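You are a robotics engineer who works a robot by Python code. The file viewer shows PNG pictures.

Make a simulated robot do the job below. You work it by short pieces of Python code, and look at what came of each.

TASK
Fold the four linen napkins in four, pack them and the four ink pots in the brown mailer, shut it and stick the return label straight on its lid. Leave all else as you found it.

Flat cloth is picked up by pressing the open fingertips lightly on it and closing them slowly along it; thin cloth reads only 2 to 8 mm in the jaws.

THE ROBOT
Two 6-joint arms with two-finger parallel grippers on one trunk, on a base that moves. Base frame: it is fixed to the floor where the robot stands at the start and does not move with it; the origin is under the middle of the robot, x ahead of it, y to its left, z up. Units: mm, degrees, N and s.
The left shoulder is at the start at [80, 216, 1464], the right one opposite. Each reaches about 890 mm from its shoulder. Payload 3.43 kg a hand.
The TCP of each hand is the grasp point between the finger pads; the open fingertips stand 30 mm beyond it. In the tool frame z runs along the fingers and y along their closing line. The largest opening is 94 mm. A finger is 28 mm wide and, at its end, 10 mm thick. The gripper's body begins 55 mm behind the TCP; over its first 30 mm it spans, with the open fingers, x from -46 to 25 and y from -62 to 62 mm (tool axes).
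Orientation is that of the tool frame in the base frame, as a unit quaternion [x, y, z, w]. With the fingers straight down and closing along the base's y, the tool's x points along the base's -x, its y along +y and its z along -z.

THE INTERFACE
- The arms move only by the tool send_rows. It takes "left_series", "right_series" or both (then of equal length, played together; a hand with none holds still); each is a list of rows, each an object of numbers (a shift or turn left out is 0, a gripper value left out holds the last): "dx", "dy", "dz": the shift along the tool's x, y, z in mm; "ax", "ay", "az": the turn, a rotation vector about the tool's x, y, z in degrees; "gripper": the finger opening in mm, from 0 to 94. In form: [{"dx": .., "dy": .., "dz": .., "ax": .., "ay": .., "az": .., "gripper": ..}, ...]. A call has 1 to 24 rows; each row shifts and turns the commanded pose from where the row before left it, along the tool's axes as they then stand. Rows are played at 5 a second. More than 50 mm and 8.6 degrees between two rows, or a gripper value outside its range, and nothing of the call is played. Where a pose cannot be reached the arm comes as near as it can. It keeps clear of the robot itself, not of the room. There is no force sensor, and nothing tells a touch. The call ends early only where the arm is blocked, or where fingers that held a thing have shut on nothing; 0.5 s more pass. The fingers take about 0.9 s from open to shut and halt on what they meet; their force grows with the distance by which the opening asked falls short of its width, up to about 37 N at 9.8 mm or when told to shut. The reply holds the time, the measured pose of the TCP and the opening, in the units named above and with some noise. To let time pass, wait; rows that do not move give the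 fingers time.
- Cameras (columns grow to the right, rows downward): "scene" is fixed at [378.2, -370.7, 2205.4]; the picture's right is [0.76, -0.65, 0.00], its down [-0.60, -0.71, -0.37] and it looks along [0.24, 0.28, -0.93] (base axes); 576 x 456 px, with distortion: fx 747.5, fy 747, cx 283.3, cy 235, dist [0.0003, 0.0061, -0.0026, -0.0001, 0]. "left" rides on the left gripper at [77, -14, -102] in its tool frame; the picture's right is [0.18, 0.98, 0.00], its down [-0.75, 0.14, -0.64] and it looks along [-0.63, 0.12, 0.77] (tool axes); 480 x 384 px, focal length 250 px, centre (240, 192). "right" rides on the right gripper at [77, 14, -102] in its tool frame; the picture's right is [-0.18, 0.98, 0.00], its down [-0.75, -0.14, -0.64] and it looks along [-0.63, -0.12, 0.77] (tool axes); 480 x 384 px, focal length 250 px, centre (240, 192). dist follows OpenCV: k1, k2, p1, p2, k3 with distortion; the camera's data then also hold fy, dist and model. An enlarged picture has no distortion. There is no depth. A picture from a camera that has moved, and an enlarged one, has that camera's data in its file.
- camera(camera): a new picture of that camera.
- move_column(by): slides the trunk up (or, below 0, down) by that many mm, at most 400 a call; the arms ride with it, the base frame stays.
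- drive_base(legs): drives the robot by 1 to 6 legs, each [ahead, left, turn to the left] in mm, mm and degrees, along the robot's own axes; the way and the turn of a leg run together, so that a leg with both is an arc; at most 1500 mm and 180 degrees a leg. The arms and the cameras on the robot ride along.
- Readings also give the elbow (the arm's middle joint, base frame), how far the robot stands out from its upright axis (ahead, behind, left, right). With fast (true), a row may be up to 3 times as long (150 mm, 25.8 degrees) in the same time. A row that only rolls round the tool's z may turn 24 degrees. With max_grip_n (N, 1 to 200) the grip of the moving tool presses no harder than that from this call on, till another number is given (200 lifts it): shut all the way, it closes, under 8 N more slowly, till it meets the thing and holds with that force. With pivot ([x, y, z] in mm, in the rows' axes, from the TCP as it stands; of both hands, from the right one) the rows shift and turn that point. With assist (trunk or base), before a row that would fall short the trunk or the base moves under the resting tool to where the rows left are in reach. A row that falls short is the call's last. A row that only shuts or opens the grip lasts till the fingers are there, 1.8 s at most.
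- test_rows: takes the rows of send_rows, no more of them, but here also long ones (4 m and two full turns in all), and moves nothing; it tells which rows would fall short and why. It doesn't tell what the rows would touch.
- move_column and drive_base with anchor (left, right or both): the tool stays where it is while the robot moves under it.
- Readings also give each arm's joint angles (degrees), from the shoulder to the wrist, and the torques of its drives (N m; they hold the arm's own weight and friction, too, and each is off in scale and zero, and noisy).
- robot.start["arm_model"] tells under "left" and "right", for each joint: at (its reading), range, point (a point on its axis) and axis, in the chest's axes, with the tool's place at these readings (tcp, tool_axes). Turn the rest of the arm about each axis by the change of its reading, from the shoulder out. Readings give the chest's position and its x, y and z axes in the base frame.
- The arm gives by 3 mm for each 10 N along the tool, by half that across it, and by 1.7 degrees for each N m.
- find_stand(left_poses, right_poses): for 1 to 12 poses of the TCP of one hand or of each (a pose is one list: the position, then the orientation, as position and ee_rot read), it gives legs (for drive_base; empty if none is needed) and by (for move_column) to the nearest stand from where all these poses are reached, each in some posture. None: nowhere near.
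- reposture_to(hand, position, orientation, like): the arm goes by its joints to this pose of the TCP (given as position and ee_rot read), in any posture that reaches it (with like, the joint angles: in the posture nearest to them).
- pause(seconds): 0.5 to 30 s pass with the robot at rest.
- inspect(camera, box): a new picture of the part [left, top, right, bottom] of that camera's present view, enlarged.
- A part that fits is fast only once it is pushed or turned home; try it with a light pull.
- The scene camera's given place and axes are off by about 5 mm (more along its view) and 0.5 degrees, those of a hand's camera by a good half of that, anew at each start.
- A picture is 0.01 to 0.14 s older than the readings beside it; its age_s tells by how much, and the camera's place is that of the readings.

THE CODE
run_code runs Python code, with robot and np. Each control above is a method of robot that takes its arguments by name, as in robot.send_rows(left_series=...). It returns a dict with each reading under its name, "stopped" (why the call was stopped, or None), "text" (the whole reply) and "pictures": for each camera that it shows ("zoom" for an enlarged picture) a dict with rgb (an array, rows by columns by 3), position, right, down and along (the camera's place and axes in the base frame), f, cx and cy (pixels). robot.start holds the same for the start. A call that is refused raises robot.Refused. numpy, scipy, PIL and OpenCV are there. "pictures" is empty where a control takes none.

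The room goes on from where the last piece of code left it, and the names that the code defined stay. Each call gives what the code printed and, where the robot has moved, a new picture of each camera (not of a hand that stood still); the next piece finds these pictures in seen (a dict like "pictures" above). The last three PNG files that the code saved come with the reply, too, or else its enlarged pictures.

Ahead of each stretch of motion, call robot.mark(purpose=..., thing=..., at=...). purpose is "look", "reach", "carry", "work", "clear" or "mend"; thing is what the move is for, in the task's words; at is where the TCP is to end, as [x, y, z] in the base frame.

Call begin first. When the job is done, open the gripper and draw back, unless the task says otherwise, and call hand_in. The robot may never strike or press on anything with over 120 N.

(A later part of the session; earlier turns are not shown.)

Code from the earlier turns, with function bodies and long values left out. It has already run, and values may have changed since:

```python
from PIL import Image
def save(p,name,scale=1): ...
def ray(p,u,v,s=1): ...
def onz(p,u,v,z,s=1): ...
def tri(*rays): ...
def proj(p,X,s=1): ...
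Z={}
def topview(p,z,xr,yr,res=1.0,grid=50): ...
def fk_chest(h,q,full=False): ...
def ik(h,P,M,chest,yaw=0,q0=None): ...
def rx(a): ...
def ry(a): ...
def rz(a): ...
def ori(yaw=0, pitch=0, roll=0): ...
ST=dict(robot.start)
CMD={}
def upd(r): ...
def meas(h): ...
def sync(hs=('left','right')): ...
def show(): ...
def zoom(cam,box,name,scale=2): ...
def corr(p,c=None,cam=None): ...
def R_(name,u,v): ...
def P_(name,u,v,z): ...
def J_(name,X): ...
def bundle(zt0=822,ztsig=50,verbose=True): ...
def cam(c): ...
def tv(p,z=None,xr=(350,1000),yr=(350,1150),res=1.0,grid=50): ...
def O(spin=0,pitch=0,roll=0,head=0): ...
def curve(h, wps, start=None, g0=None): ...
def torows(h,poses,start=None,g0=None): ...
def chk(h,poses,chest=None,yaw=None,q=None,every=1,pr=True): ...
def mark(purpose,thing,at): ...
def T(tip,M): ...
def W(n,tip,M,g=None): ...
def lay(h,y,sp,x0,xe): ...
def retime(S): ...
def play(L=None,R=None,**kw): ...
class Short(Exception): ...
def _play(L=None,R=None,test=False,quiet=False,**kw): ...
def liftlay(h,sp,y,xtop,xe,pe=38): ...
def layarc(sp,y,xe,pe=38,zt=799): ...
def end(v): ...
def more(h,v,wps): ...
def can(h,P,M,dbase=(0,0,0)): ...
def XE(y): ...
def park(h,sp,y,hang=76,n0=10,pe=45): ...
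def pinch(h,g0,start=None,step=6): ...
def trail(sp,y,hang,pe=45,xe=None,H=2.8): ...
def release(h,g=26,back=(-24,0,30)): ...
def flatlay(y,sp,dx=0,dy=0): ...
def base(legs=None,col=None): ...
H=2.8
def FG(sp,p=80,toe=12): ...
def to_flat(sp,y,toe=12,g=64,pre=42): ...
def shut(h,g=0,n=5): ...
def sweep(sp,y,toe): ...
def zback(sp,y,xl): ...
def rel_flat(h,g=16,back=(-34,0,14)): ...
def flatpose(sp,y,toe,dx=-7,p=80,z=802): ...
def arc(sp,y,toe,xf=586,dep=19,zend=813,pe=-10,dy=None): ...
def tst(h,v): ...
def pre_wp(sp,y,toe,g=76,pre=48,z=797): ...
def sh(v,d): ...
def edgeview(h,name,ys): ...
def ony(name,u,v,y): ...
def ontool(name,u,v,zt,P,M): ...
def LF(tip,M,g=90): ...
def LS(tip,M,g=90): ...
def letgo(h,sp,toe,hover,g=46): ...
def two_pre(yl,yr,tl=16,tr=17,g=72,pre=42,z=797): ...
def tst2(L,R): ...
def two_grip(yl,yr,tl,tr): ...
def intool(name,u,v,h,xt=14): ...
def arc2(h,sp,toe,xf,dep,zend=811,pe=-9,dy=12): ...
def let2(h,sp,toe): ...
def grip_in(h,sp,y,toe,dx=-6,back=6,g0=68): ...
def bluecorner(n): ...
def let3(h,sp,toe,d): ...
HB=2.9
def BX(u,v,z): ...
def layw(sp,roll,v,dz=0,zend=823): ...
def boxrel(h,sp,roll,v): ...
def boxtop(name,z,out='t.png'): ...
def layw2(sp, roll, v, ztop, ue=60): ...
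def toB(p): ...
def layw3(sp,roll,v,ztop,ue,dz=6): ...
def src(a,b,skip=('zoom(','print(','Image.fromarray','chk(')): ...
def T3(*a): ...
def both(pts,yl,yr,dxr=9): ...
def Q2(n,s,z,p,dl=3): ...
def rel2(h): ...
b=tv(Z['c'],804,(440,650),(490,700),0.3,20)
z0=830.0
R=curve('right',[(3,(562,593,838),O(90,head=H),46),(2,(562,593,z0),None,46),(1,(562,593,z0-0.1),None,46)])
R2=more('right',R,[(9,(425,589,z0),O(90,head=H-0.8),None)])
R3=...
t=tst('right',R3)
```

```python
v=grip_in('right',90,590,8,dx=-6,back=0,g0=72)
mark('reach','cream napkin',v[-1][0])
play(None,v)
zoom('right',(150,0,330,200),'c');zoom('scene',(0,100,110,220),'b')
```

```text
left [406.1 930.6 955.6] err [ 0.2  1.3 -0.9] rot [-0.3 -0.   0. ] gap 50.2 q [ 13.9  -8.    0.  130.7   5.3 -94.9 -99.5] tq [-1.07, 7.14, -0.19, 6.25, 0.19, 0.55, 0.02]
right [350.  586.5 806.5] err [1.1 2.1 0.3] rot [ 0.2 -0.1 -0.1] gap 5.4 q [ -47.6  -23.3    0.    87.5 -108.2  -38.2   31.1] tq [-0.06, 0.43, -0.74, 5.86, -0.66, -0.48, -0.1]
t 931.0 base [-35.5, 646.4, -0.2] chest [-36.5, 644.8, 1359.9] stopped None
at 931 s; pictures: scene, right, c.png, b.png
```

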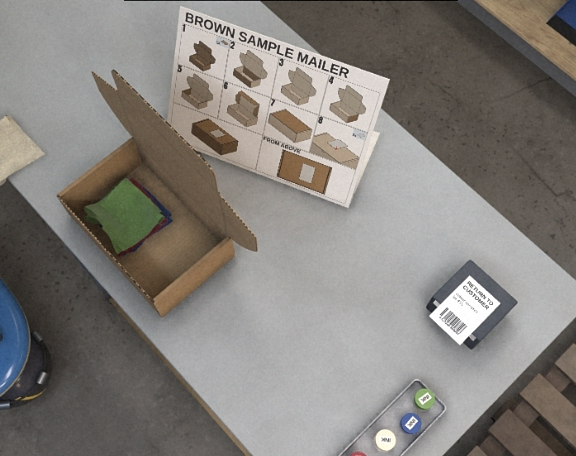

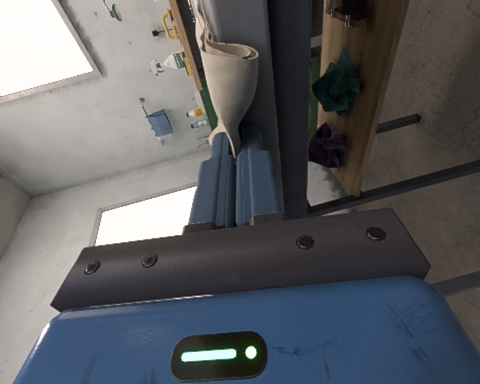

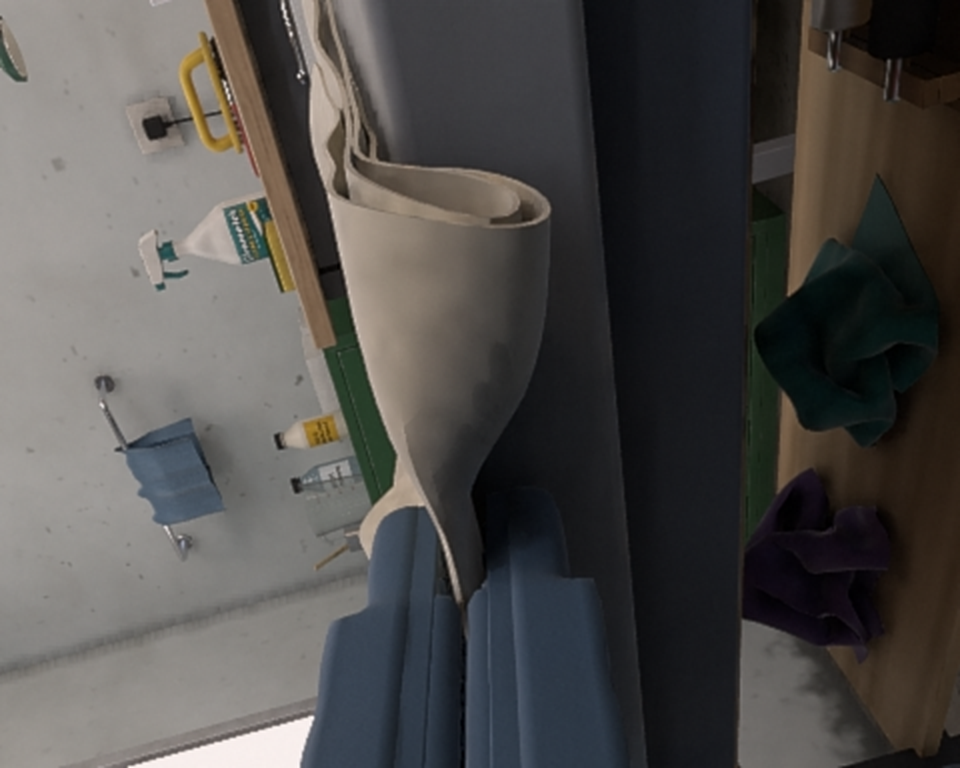

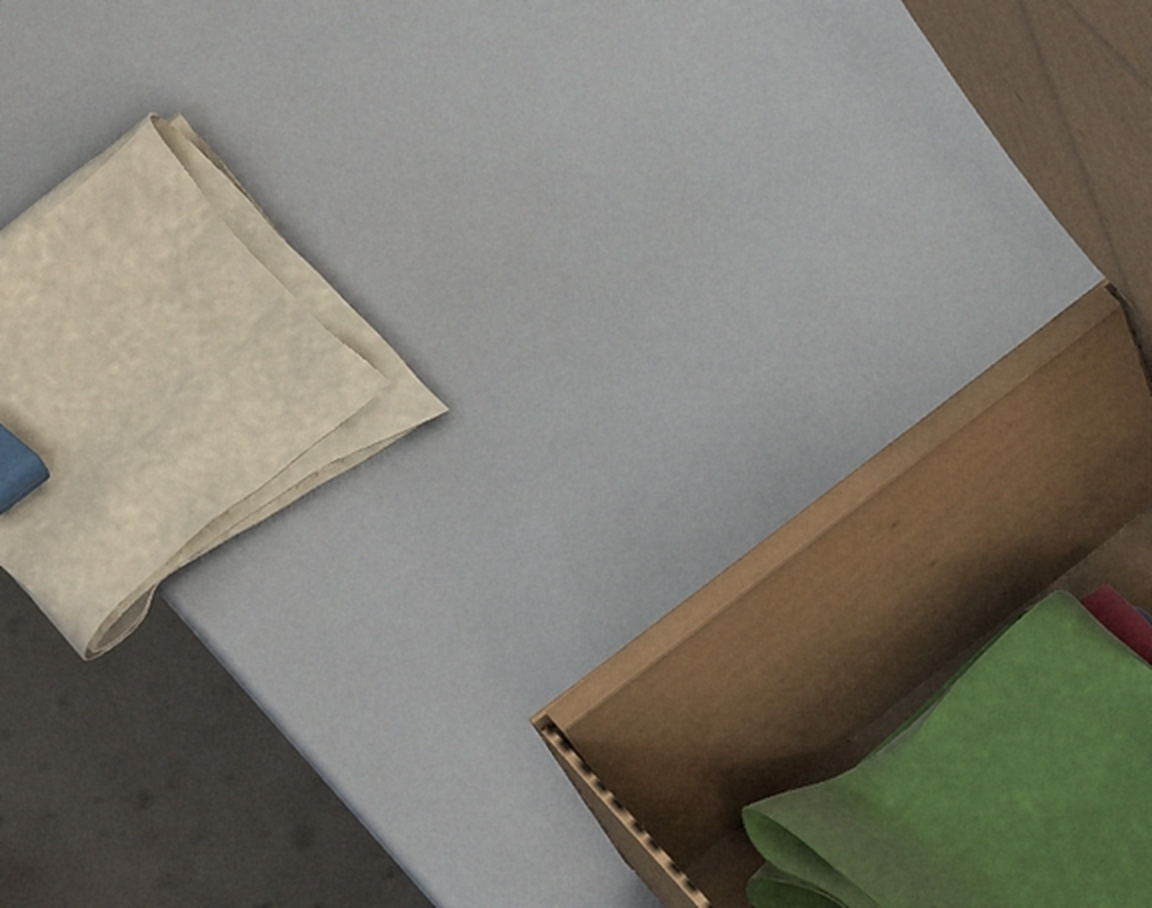

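```python
zoom('right',(210,115,260,175),'e')
print('tip',intool('c',440,510,'right'),'pad start',intool('c',465,597,'right'),'crease',intool('c',466,636,'right'))
```

```text
tip [14.  -3.9 28.4] pad start [14.   0.1  2.7] crease [14.   0.3 -6.3]
at 931 s; pictures: e.png
```

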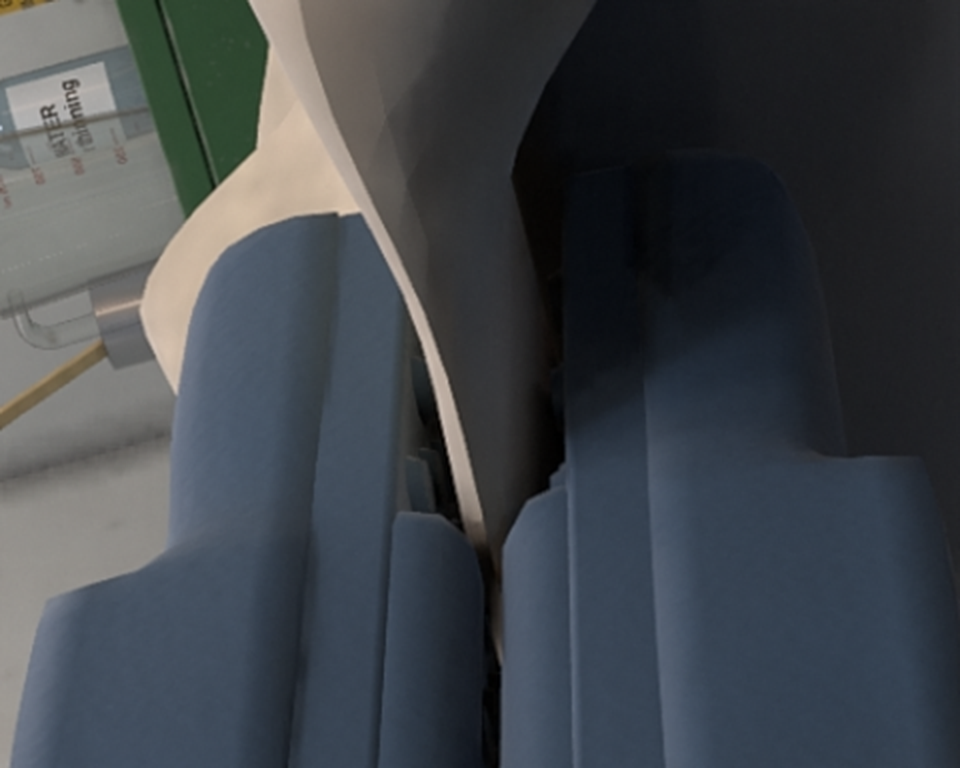

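```python
xe=XE(590);r_=8
v=curve('right',[W(2,(xe-9,590,824),O(90,77,r_,head=H)),W(3,(xe+18,590,886),O(90,62,r_,head=H)),W(4,(xe+62,578,962),O(90,48,r_,head=H)),W(4,(495,470,1015),O(90,40,r_,head=H)),W(5,BX(122,85,1012),O(90,36,r_,head=HB)),W(3,BX(140,85,965),O(90,33,r_,head=HB))])
lay=[W(3,BX(143,85,926),O(90,31,r_,head=HB)),W(3,BX(110,85,912),O(90,25,r_,head=HB)),W(3,BX(82,85,888),O(90,19,r_,head=HB)),W(3,BX(66,85,863),O(90,14,r_,head=HB)),W(2,BX(61,85,847),O(90,12,r_,head=HB))]
v2=more('right',v,lay)
Q,E=chk('right',v2);t=tst('right',v2);print(t)
assert 'every row' in t
mark('carry','cream napkin',v2[-1][0])
play(None,v)
zoom('right',(130,0,440,250),'c');zoom('scene',(70,130,210,270),'b')
```

```text
right ik err max 0.0 at 19 min [ -47.9  -27.5   89.  -102.2  -99.  -114.3] max [ 24.6  21.  133.7  23.4 -32.8  25.1] end [  23.    16.8   89.    12.6  -98.3 -114.3]
every row is in reach
left [406.1 930.7 955.5] err [ 0.2  1.4 -1. ] rot [-0.3 -0.   0. ] gap 50.2 q [ 13.9  -8.    0.  130.7   5.3 -94.9 -99.5] tq [-0.64, 7.45, -0.15, 5.67, 0.18, 0.5, -0.02]
right [572.2 287.4 991.3] err [1.  3.7 1.4] rot [ 0.2  0.1 -0.1] gap 2.9 q [  22.7   20.5    0.    99.7   21.1  -92.6 -111.8] tq [0.09, 14.13, -0.67, 6.38, 0.38, 0.58, -0.05]
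t 936.0 base [-35.5, 646.4, -0.2] chest [-36.5, 644.9, 1359.9] stopped None
at 936 s; pictures: scene, right, c.png, b.png
```

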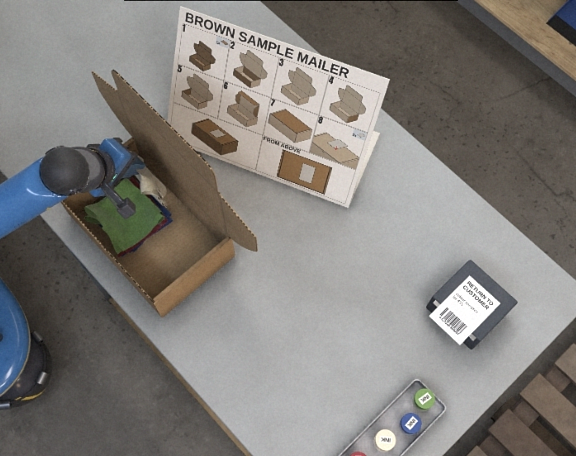

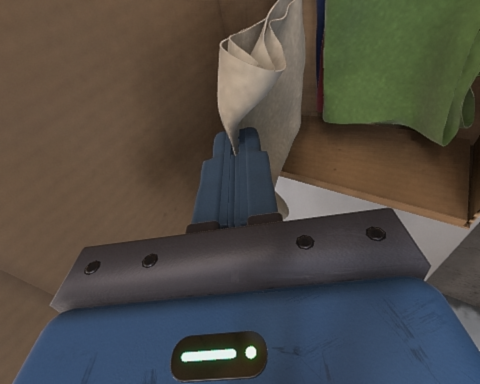

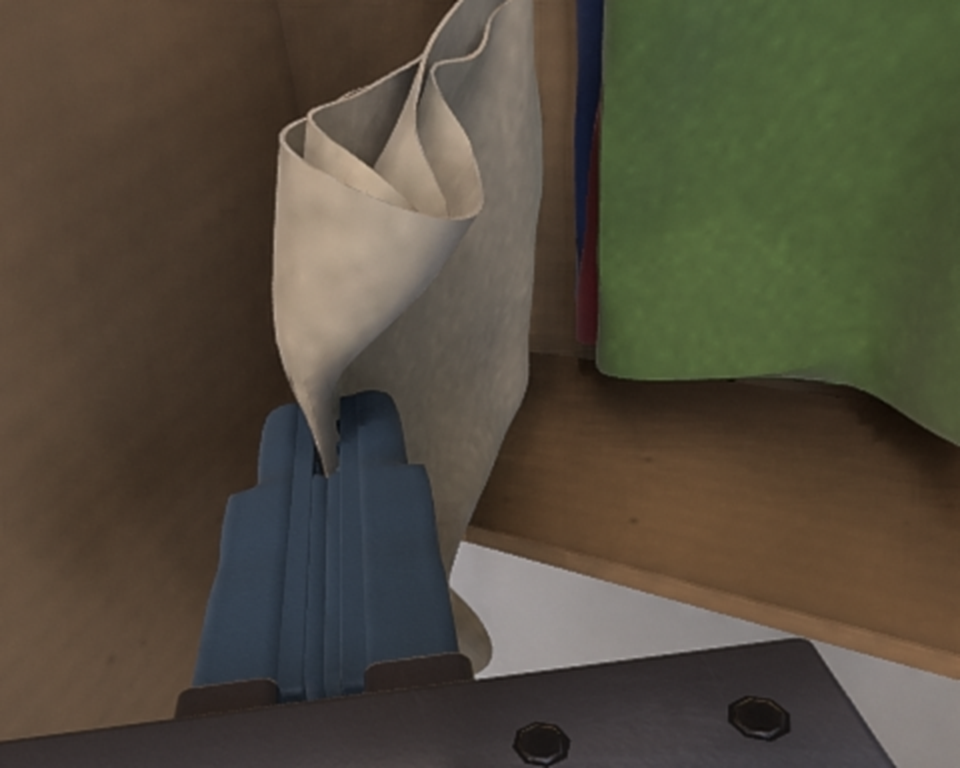

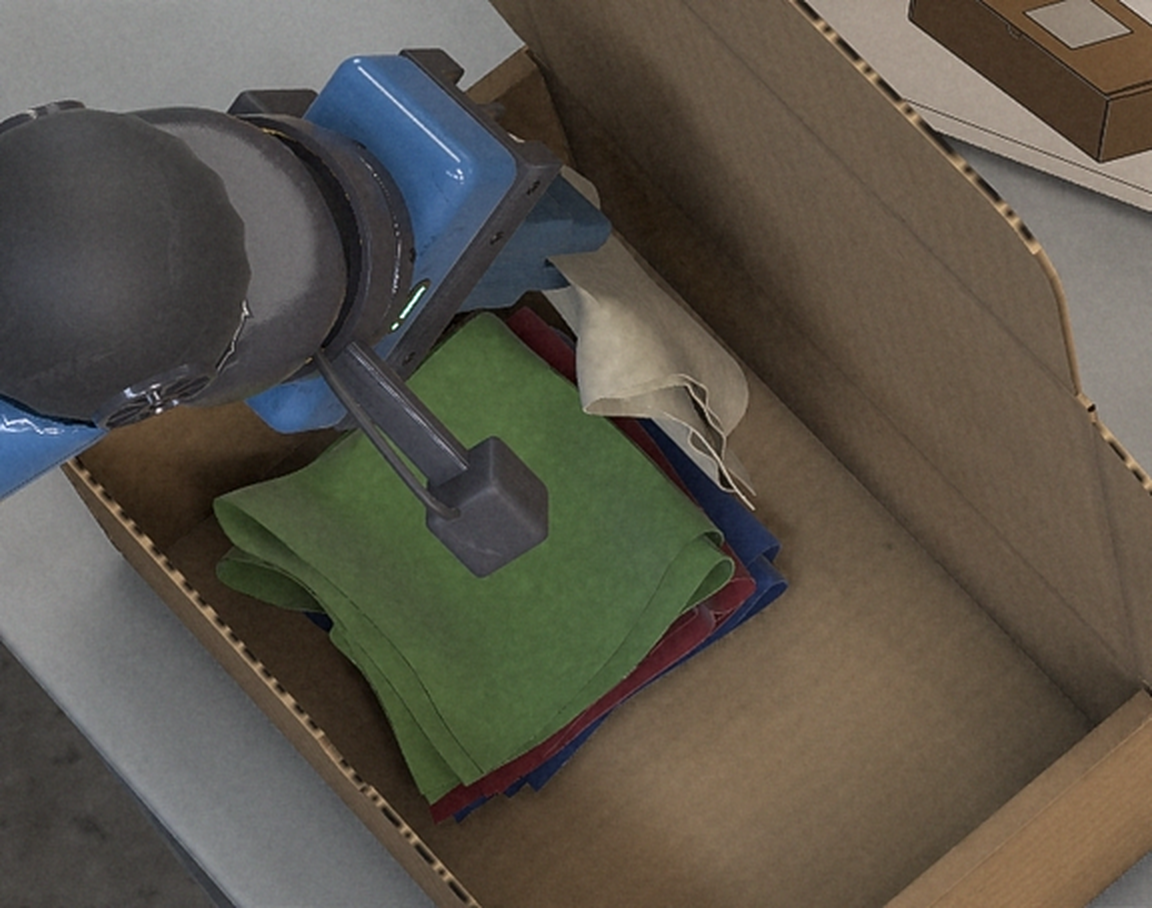

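```python
lay=[W(3,BX(143,87,934),O(90,31,r_,head=HB)),W(3,BX(108,87,918),O(90,25,r_,head=HB)),W(3,BX(79,87,892),O(90,19,r_,head=HB)),W(3,BX(62,87,864),O(90,14,r_,head=HB)),W(2,BX(56,87,847),O(90,11,r_,head=HB))]
v=curve('right',lay);t=tst('right',v);assert 'every row' in t,t
play(None,v)
zoom('right',(60,0,400,250),'c');zoom('scene',(70,150,200,270),'b')
```

```text
left [406.1 930.6 955.5] err [ 0.2  1.3 -1. ] rot [-0.3 -0.   0. ] gap 50.2 q [ 13.9  -8.    0.  130.7   5.3 -94.9 -99.5] tq [-0.37, 7.09, -0.38, 5.56, 0.12, 0.57, 0.0]
right [498.4 281.2 877.6] err [0.5 3.2 1.4] rot [ 0.2  0.5 -0.1] gap 2.9 q [  23.    16.4    0.    90.    11.9  -99.4 -114.1] tq [0.01, 12.51, -0.7, 6.51, 0.22, 0.21, -0.08]
t 939.4 base [-35.5, 646.4, -0.2] chest [-36.4, 644.8, 1359.9] stopped None
at 940 s; pictures: scene, right, c.png, b.png
```

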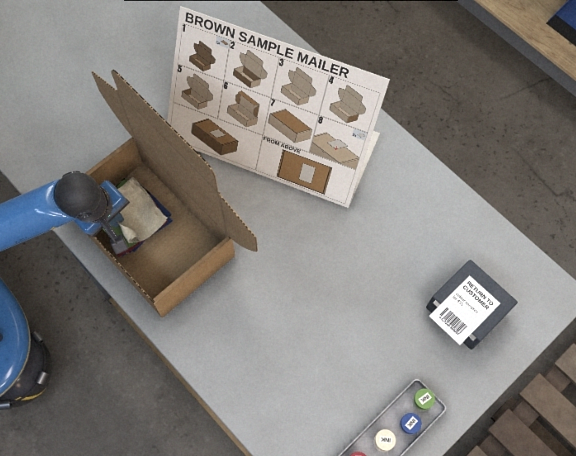

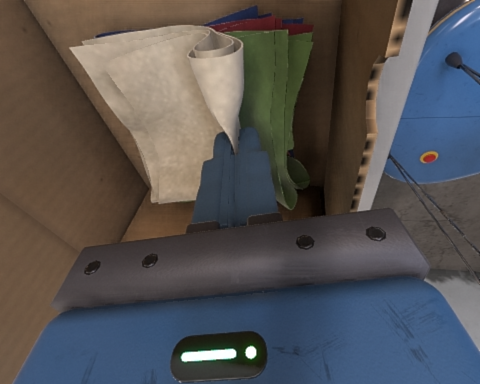

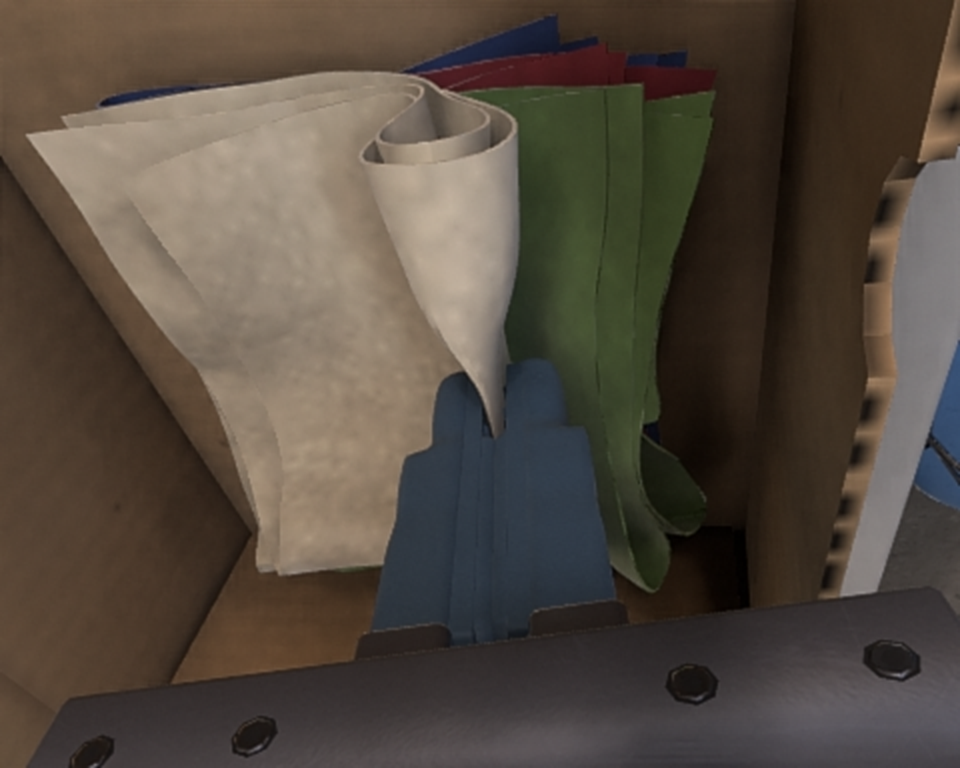

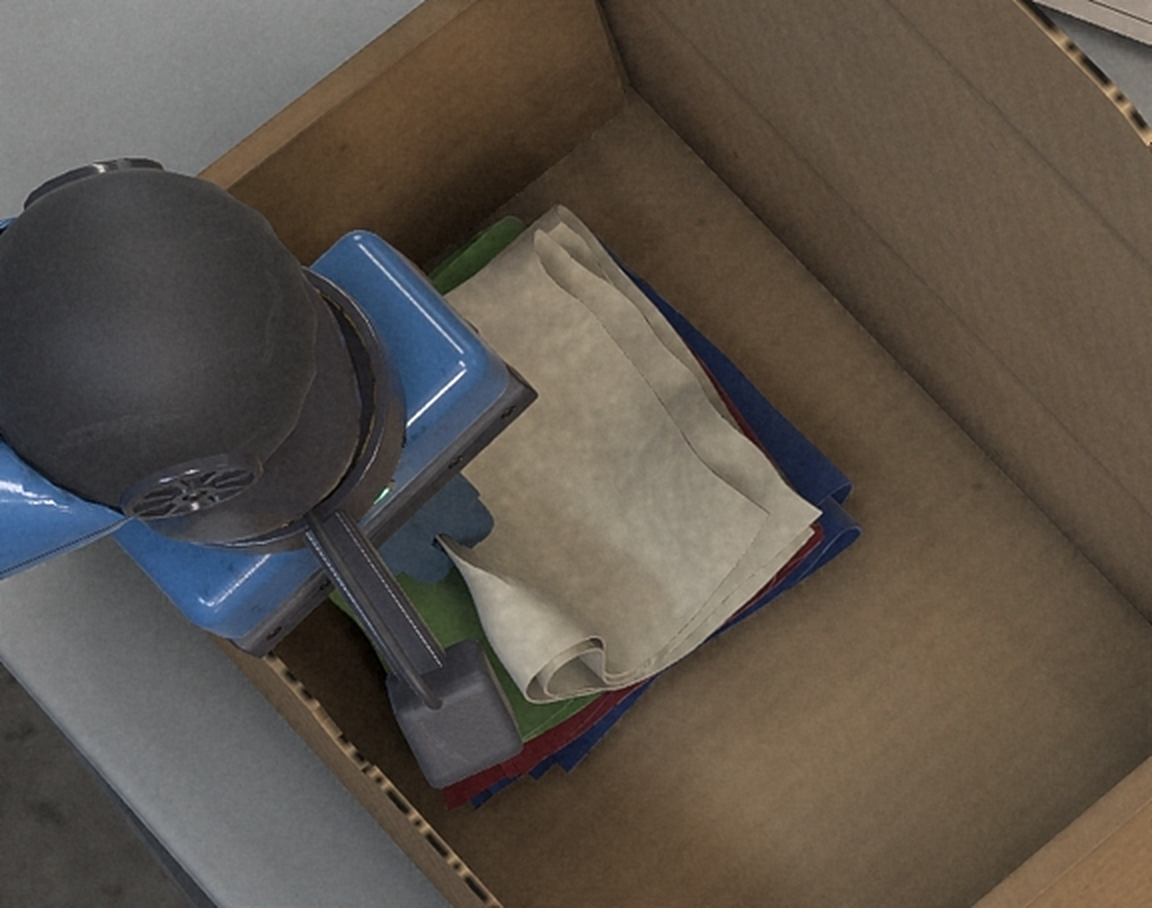

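```python
P,M=CMD['right']
w=[(P+[0,0,0.3],M,12.),(P+[0,0,0.6],M,16.),(P+[0,0,0.9],M,16.)]
v=more('right',w,[W(2,BX(47,89,848),O(90,5,6,head=HB),16),W(2,BX(37,90,852),O(90,1,5,head=HB),16),W(2,BX(33,90,864),O(90,0,4,head=HB),16),W(2,BX(34,90,886),O(90,2,3,head=HB),16),W(4,BX(58,105,950),O(80,16,0,head=HB),36)])
Q,E=chk('right',v);t=tst('right',v);assert 'every row' in t,t
mark('clear','cream napkin',v[-1][0])
play(None,v)
zoom('right',(120,0,400,224),'c');zoom('scene',(70,150,200,270),'b')
```

```text
right ik err max 0.0 at 9 min [  20.5   16.8   87.     3.8 -112.4 -114.4] max [  23.3   19.7  105.8   12.2  -99.4 -102.4] end [  22.6   18.4  105.8    7.3 -109.6 -102.4]
left [406.1 930.6 955.6] err [ 0.2  1.3 -0.9] rot [-0.3 -0.   0. ] gap 50.2 q [ 13.9  -8.    0.  130.7   5.3 -94.9 -99.5] tq [-0.33, 6.53, -0.63, 6.69, 0.16, 0.58, 0.0]
right [498.5 267.5 980.8] err [0.5 3.3 2. ] rot [ 0.4  0.1 -0. ] gap 35.9 q [  22.4   18.1    0.   106.6    7.1 -109.7 -102.1] tq [-0.04, 12.41, -0.63, 5.55, 0.2, 0.53, -0.08]
t 943.6 base [-35.5, 646.4, -0.2] chest [-36.5, 644.8, 1359.9] stopped None
at 944 s; pictures: scene, right, c.png, b.png
```

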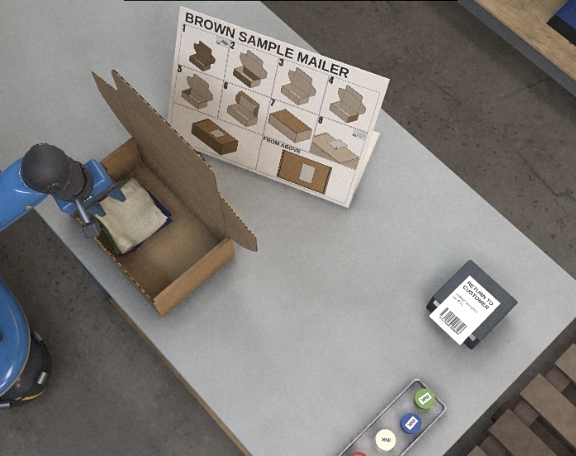

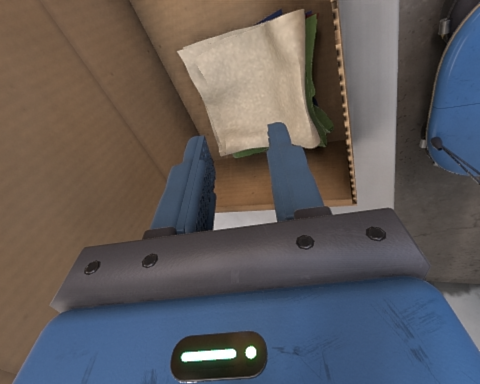

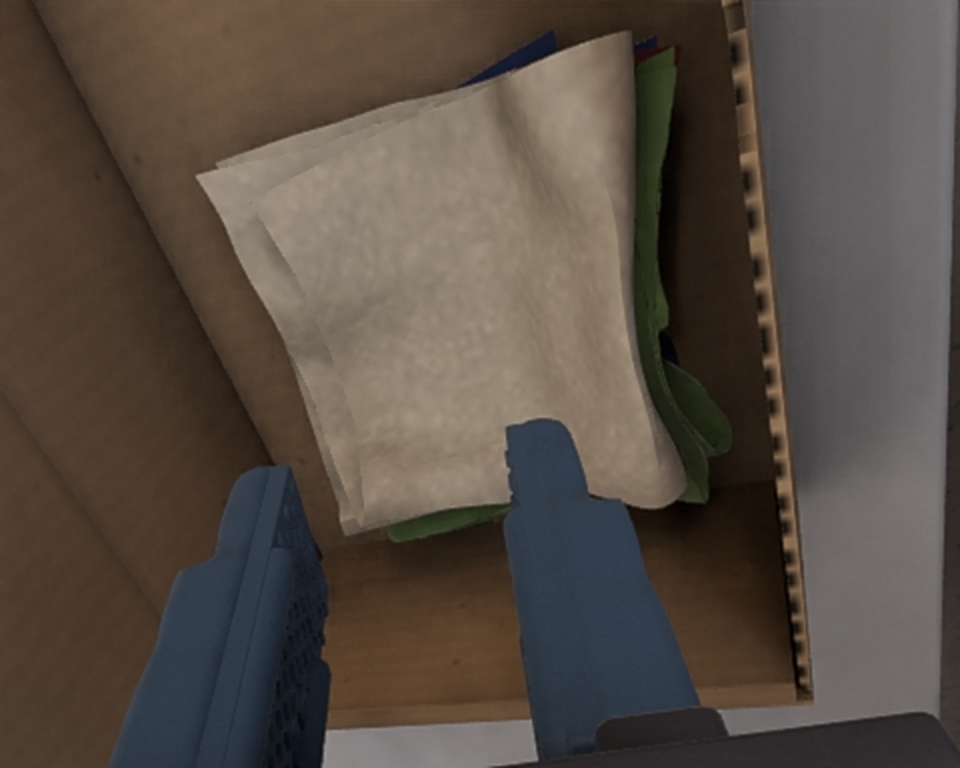

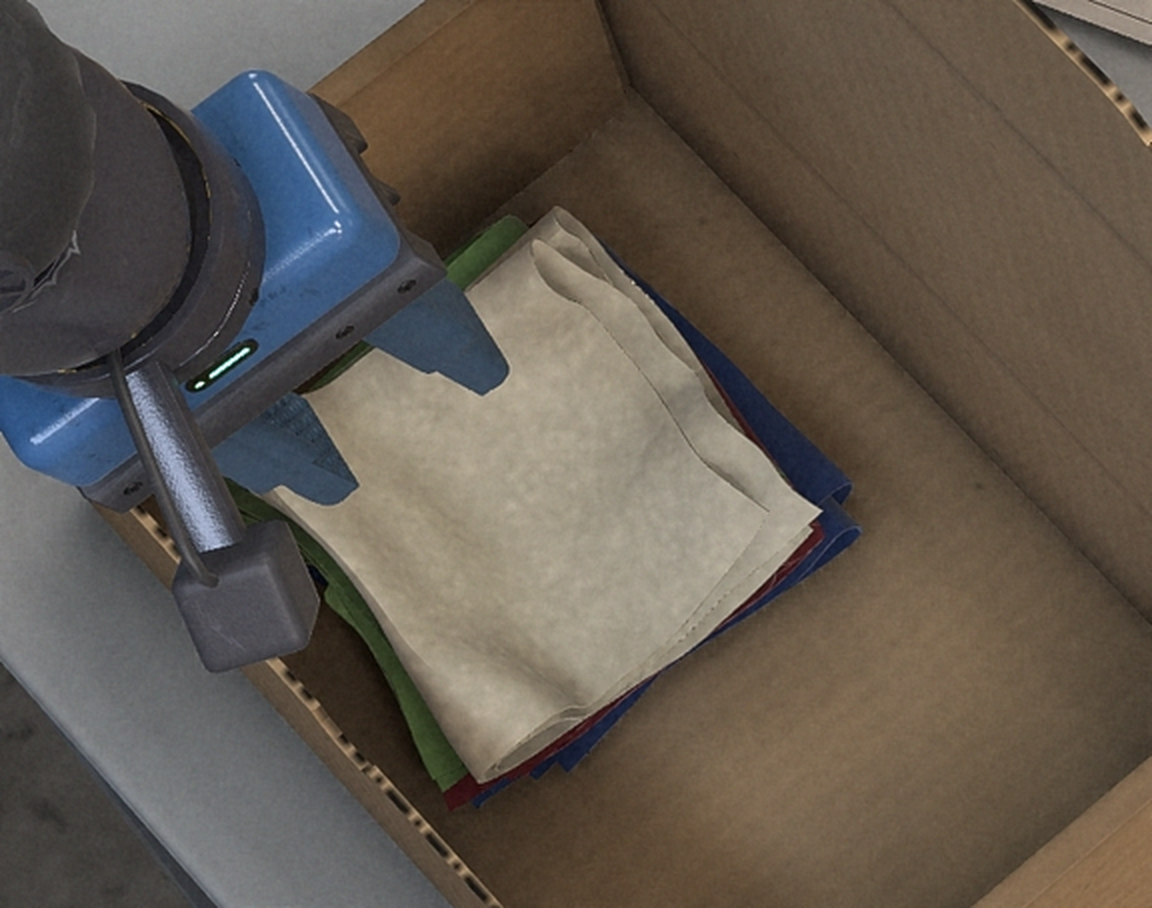

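```python
zoom('scene',(330,360,470,456),'Sk1');zoom('scene',(60,55,280,270),'Sk2')
Image.open('Rbx1.png').save('t.png')
print([k for k in Z])
```

```text
['L0', 'R0', 'S0', 'S1', 'S2', 'S3', 'S4', 'L1', 'L2', 'R1', 'R2', 'S5', 'S6', 'L3', 'R3', 'S7', 'R4', 'L4', 'L5', 'R5', 'R6', 'S8', 'R7', 'Lr0', 'Lr1', 'Lr2', 'Lr3', 'Lr4', 'Lr5', 'Sc1', 'Rc1', 'Rc2', 'Rc3', 'Rc4', 'Sc4', 'Rc5', 'Sc5', 'Rc6', 'Sc6', 'Rc7', 'Rc8', 'Rc9', 'Rc10', 'Rc11', 'Sc11', 'Rc12', 'Sc12', 'Rc13', 'Sc13', 'Rc14', 'Sc14', 'Rc15', 'Sc15', 'Lc16', 'Rc16', 'Lc17', 'Rc17', 'Sc17', 'Lc18', 'Rc18', 'Lc19', 'Rc19', 'Sc19', 'Lc19b', 'Rc19b', 'Rc20', 'Sc20', 'Rc21', 'Sc21', 'Rc22', 'Sc22', 'Rc23', 'Rc24', 'Sc24', 'Rc25', 'Sc25', 'Rc26', 'Sc26', 'Lg0', 'Sg0', 'Lg1', 'Lg2', 'Rg2', 'Sg2', 'Rg3', 'Lg3', 'Rg4', 'Lg4', 'Lg5', 'Lg6', 'Rg6', 'Lg7', 'Rg7', 'Sg7', 'Rg8', 'Sg8', 'Rg9', 'Rg10', 'Sg10', 'Rg11', 'Sg11', 'Rg12', 'Rb0', 'Rb2', 'Lb2', 'Sb2', 'Rb3', 'Lb3', 'Rb4', 'Lb4', 'Sb4', 'Lb6', 'Rb6', 'Lb7', 'Rb7', 'Sb7', 'Rb8', 'Sb8', 'Rb9', 'Sb9', 'Rb10', 'Lb10', 'Rb11', 'Sb11', 'Rb12', 'Rp1', 'Lp1', 'Rp2', 'Lp2', 'Rp3', 'Lp3', 'Sp3', 'Rp4', 'Sp4', 'Lp5', 'Sp5', 'Lp5b', 'Lp6', 'Sp6', 's', 'a', 'b', 'c', 'd', 'e', 'Rbx1', 'Sk1', 'Sk2']
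at 944 s; pictures: Sk1.png, Sk2.png, t.png
```

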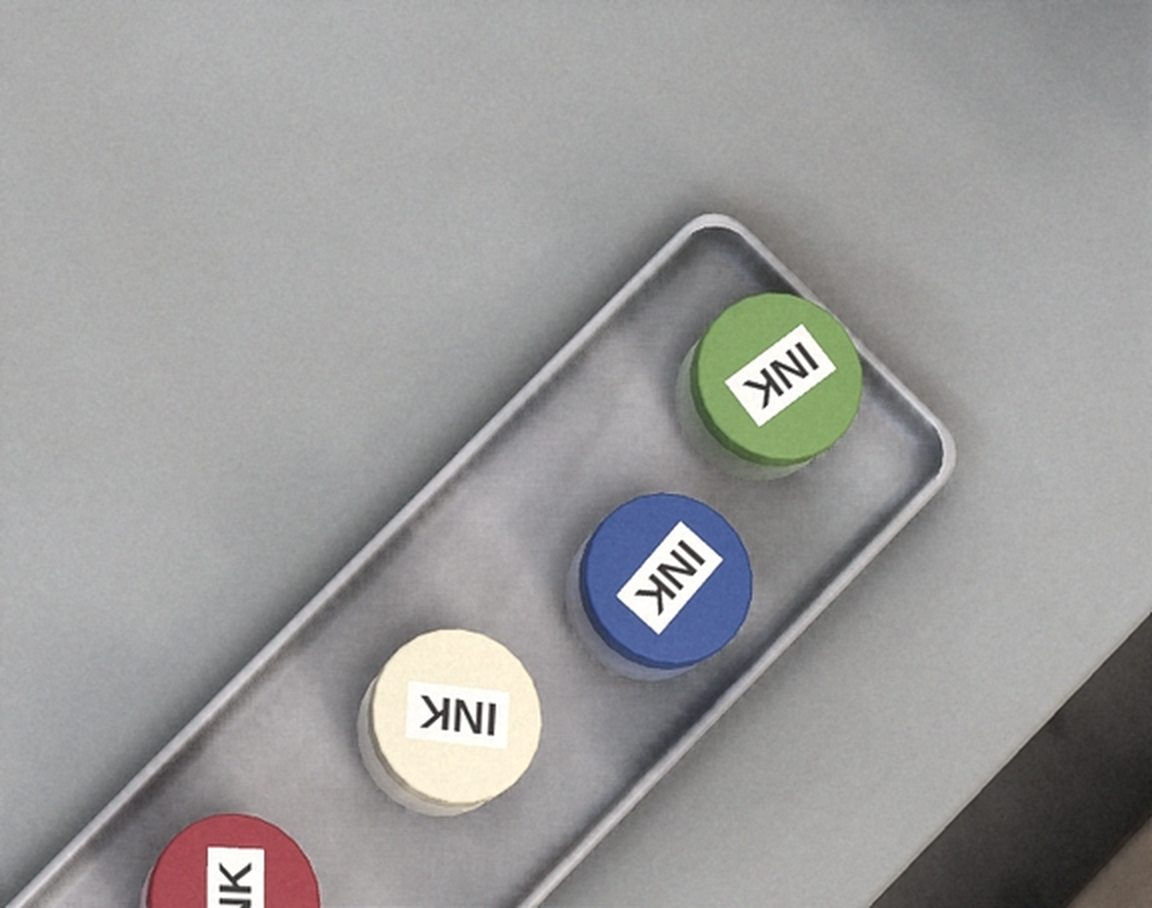

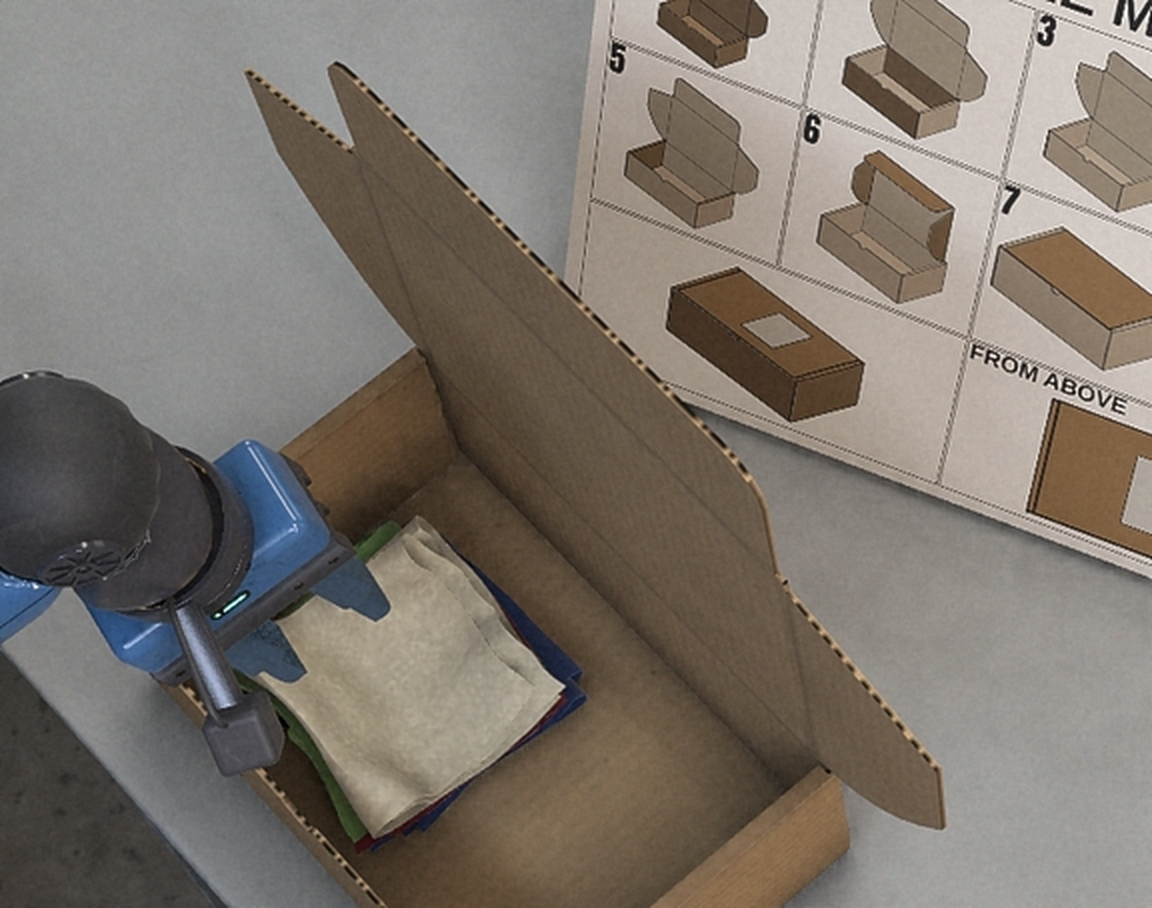

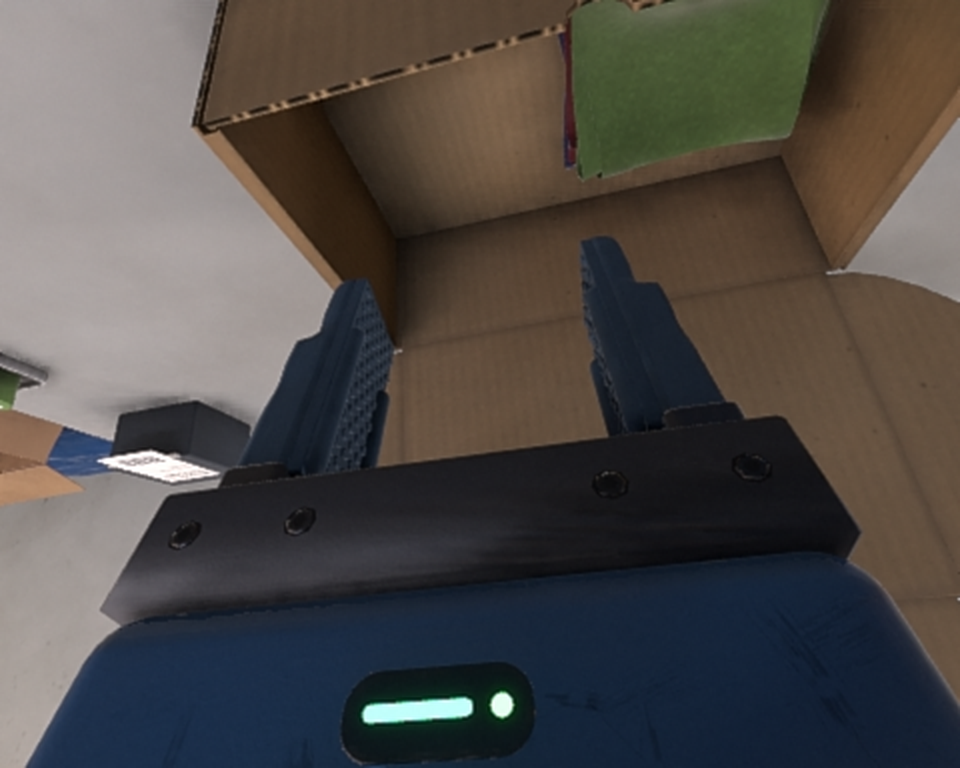

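```python
X,e=T3(('Rbx1',958,598),('Sk2',354,149));print('junction L',X,toB(X),e)
X2,e=T3(('Rbx1',832,272),('Sk2',423,349));print('hinge L',X2,toB(X2),e)
X3,e=T3(('Rbx1',398,351),('Sk2',826,768));print('hinge R',X3,toB(X3),e)
nl=np.cross(X-X2,X3-X2);nl/=np.linalg.norm(nl);print(nl)
def onpl(name,u,v,p0,n):
    o,d=R_(name,u,v);return o+d*((p0-o)@n)/(d@n)
for nm,uv in dict(wLtop=(247,70),wLmid=(275,143),wLm2=(340,255),wLlow=(400,325),flL0=(352,140),flL=(330,68),flLt=(345,63),flRt=(748,478),flR=(765,505),jR=(783,582),wRtop=(940,768),wRmid=(945,826),wR2=(880,810),crL=(410,300),crR=(808,740),crRt=(790,600),fcL=(400,200),fcR=(740,545)).items():
    p=onpl('Sk2',*uv,X2,nl);print(nm,toB(p))
for nm,uv in dict(green=(779,376),blue=(668,578),cream=(456,716),red=(234,900)).items(): print(nm,P_('Sk1',*uv,846))
print(np.linalg.norm(P_('Sk1',697,376,846)-P_('Sk1',862,376,846)))
```

```text
junction L [ 627.8  368.1 1084.5] [ 184.6    7.8 1084.5] [2.3 2.3]
hinge L [628.4 377.7 900.9] [185.7  -1.8 900.9] [2.3 2.3]
hinge R [642.5  93.9 898.8] [185.5 282.3 898.8] [1.6 1.6]
[1. 0. 0.]
wLtop [ 185.   -85.1 1042.9]
wLmid [185.3 -88.3 981.2]
wLm2 [185.7 -64.  912.7]
wLlow [185.8 -22.5 899.7]
flL0 [ 184.6    4.5 1089.5]
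flL [ 184.3    9.9 1147.6]
flLt [ 184.1   27.  1169.6]
flRt [ 183.9  265.7 1158.4]
flR [ 184.  274. 1148.]
jR [ 184.4  276.2 1082.9]
wRtop [ 184.5  366.8 1051.4]
wRmid [184.9 366.4 985. ]
wR2 [185.3 320.3 914.4]
crL [185.4   1.6 954. ]
crR [185.4 271.6 908.3]
crRt [ 184.5  278.8 1070.1]
fcL [ 184.7   32.1 1075.5]
fcR [ 184.5  249.1 1075.2]
green [ 727.  -364.5  846. ]
blue [ 678.1 -380.3  846. ]
cream [ 622.8 -372.   846. ]
red [ 560.3 -369.5  846. ]
36.42608378947633
at 944 s; pictures: none, as the robot has not moved
```

```python
POT=dict(red=(560.3,-369.5),cream=(622.8,-372.0),blue=(678.1,-380.3),green=(727.0,-364.5))
ch=np.array([89,100,1360.]);qr=ST['right_joint angles']
for nm,(x,y) in POT.items():
    M=O(0,10,0,head=0);q,e=ik('right',T((x,y,828),M),M,ch,0,qr);print(nm,q.round(),round(e,1))
for u,v_ in [(118,235),(118,183),(66,235),(66,183)]:
    for z in (828,975):
        M=O(0,10,0,head=48);q,e=ik('right',T(BX(u,v_,z),M),M,ch,0,qr);print(u,v_,z,q.round(),round(e,1))
```

```text
red [ 36.  13.   0.  92.   6. -96. -35.] 0.0
cream [ 32.  22.   0.  79.   5. -92. -31.] 0.0
blue [ 29.  31.   0.  64.   5. -86. -29.] 0.0
green [ 26.  39.   0.  50.   4. -80. -26.] 0.0
118 235 828 [-31.  14.   0.  91.   3. -95. -17.] 0.0
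118 235 975 [ -31.   20.    0.  108.    3. -115.  -16.] 13.9
118 183 828 [-36.  18.   0.  85.   2. -93. -11.] 0.0
118 183 975 [ -36.   24.    0.  102.    2. -115.  -11.] 5.7
66 235 828 [-34.   6.   0. 100.   2. -97. -13.] 0.0
66 235 975 [ -34.   12.    0.  118.    3. -115.  -12.] 23.0
66 183 828 [-40.  11.   0.  94.   1. -95.  -8.] 0.0
66 183 975 [ -40.   17.    0.  112.    2. -115.   -7.] 16.6
at 944 s; pictures: none, as the robot has not moved
```

```python
mark('reach','red ink pot',(556,-369.5,858))
base(col=40)
base([[126,-545,0.2]])
upd(robot.pause(seconds=0.5));sync();show()
zoom('right',(0,0,480,384),'Rk1');zoom('left',(0,0,480,384),'Lk1')
```

```text
col None
left [406.8 930.8 995.4] err [0. 0. 0.] rot [0. 0. 0.] gap 50.2 q [ 14.   -7.9   0.  130.7   5.3 -95.  -99.5] tq [-0.86, 7.38, -0.59, 6.06, 0.16, 0.39, 0.03]
right [ 499.5  267.4 1019.4] err [0. 0. 0.] rot [0. 0. 0.] gap 35.9 q [  22.3   18.2    0.   106.4    7.1 -109.6 -102.2] tq [-0.13, 13.25, -0.71, 5.98, 0.11, 0.33, -0.06]
t 944.7 base [-35.5, 646.4, -0.2] chest [-35.9, 644.7, 1399.5] stopped None
drive None
left [532.6 390.8 996.2] err [0. 0. 0.] rot [0. 0. 0.] gap 50.2 q [ 13.9  -7.9   0.  130.7   5.3 -95.  -99.5] tq [-0.79, 6.73, -0.96, 5.93, 0.1, 0.53, -0.04]
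right [ 627.3 -272.4 1018.6] err [0. 0. 0.] rot [0. 0. 0.] gap 35.9 q [  22.4   18.2    0.   106.4    7.2 -109.7 -102.2] tq [-0.52, 12.66, -0.69, 5.74, 0.16, 0.43, -0.08]
t 947.8 base [90.6, 106.9, 0.0] chest [90.8, 102.4, 1399.5] stopped None
left [531.9 393.6 995.9] err [0. 0. 0.] rot [0. 0. 0.] gap 50.2 q [ 14.   -7.9   0.  130.7   5.3 -95.  -99.5] tq [-0.82, 6.73, -0.46, 5.44, 0.11, 0.51, -0.04]
right [ 626.6 -269.7 1019.7] err [0. 0. 0.] rot [0. 0. 0.] gap 35.9 q [  22.3   18.2    0.   106.4    7.1 -109.6 -102.1] tq [-0.11, 12.61, -0.64, 5.79, 0.14, 0.45, -0.08]
t 948.3 base [89.1, 110.5, 0.4] chest [90.0, 105.8, 1399.5] stopped None
at 948 s; pictures: scene, right, left, Rk1.png, Lk1.png
```

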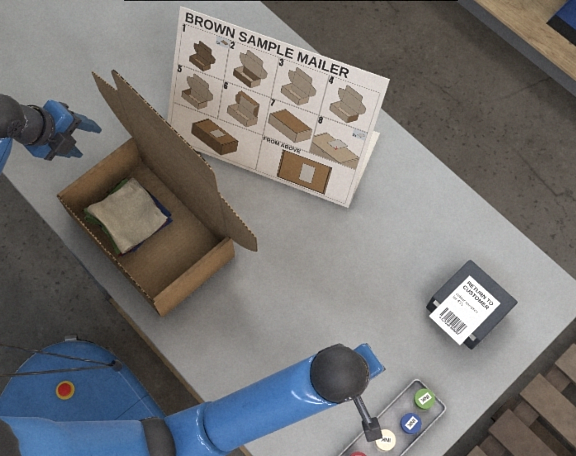

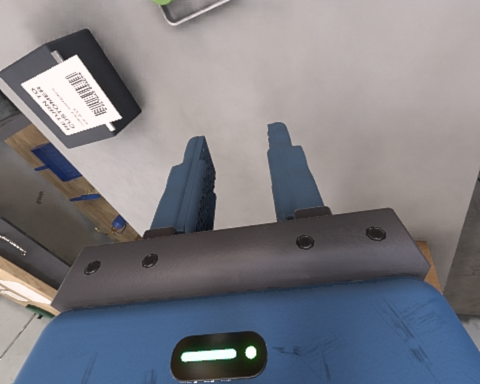

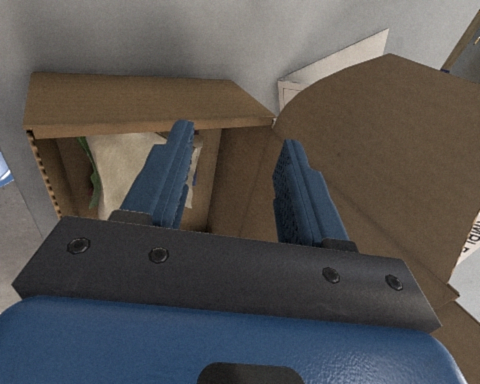

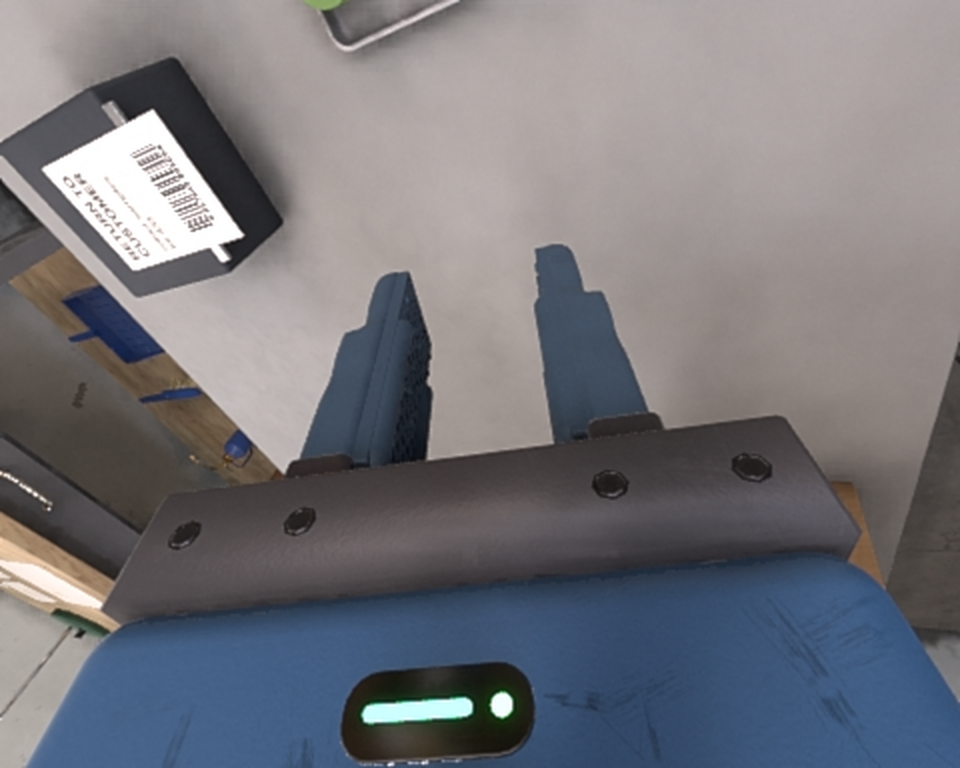

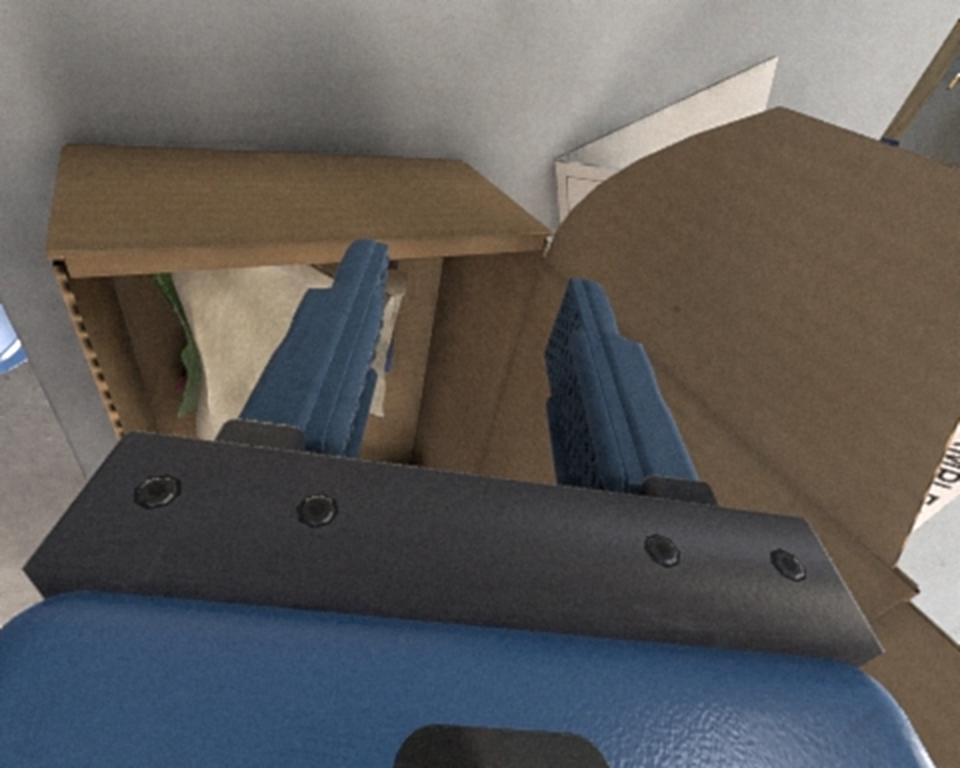

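```python
import inspect as _i
print(ST.keys() if isinstance(ST,dict) else type(ST))
show()
r=robot.camera(camera='scene');r=robot.camera(camera='right')
```

```text
dict_keys(['stopped', 'text', 'time', 'left_position', 'left_ee_rot', 'left_finger_gap', 'left_joint angles', 'left_joint torques', 'left_elbow', 'right_position', 'right_ee_rot', 'right_finger_gap', 'right_joint angles', 'right_joint torques', 'right_elbow', 'trunk travel left (down, up)', 'robot x, y, heading', 'stands out', 'chest position', 'chest axes', 'pictures', 'arm_model', "left joints allow a turn about the tool's z of", "right joints allow a turn about the tool's z of", 'left hand out of reach, approached as far as the arm can'])
left [531.9 393.6 995.9] err [0. 0. 0.] rot [0. 0. 0.] gap 50.2 q [ 14.   -7.9   0.  130.7   5.3 -95.  -99.5] tq [-0.82, 6.73, -0.46, 5.44, 0.11, 0.51, -0.04]
right [ 626.6 -269.7 1019.7] err [0. 0. 0.] rot [0. 0. 0.] gap 35.9 q [  22.3   18.2    0.   106.4    7.1 -109.6 -102.1] tq [-0.11, 12.61, -0.64, 5.79, 0.14, 0.45, -0.08]
t 948.3 base [89.1, 110.5, 0.4] chest [90.0, 105.8, 1399.5] stopped None
at 948 s; pictures: none, as the robot has not moved
```

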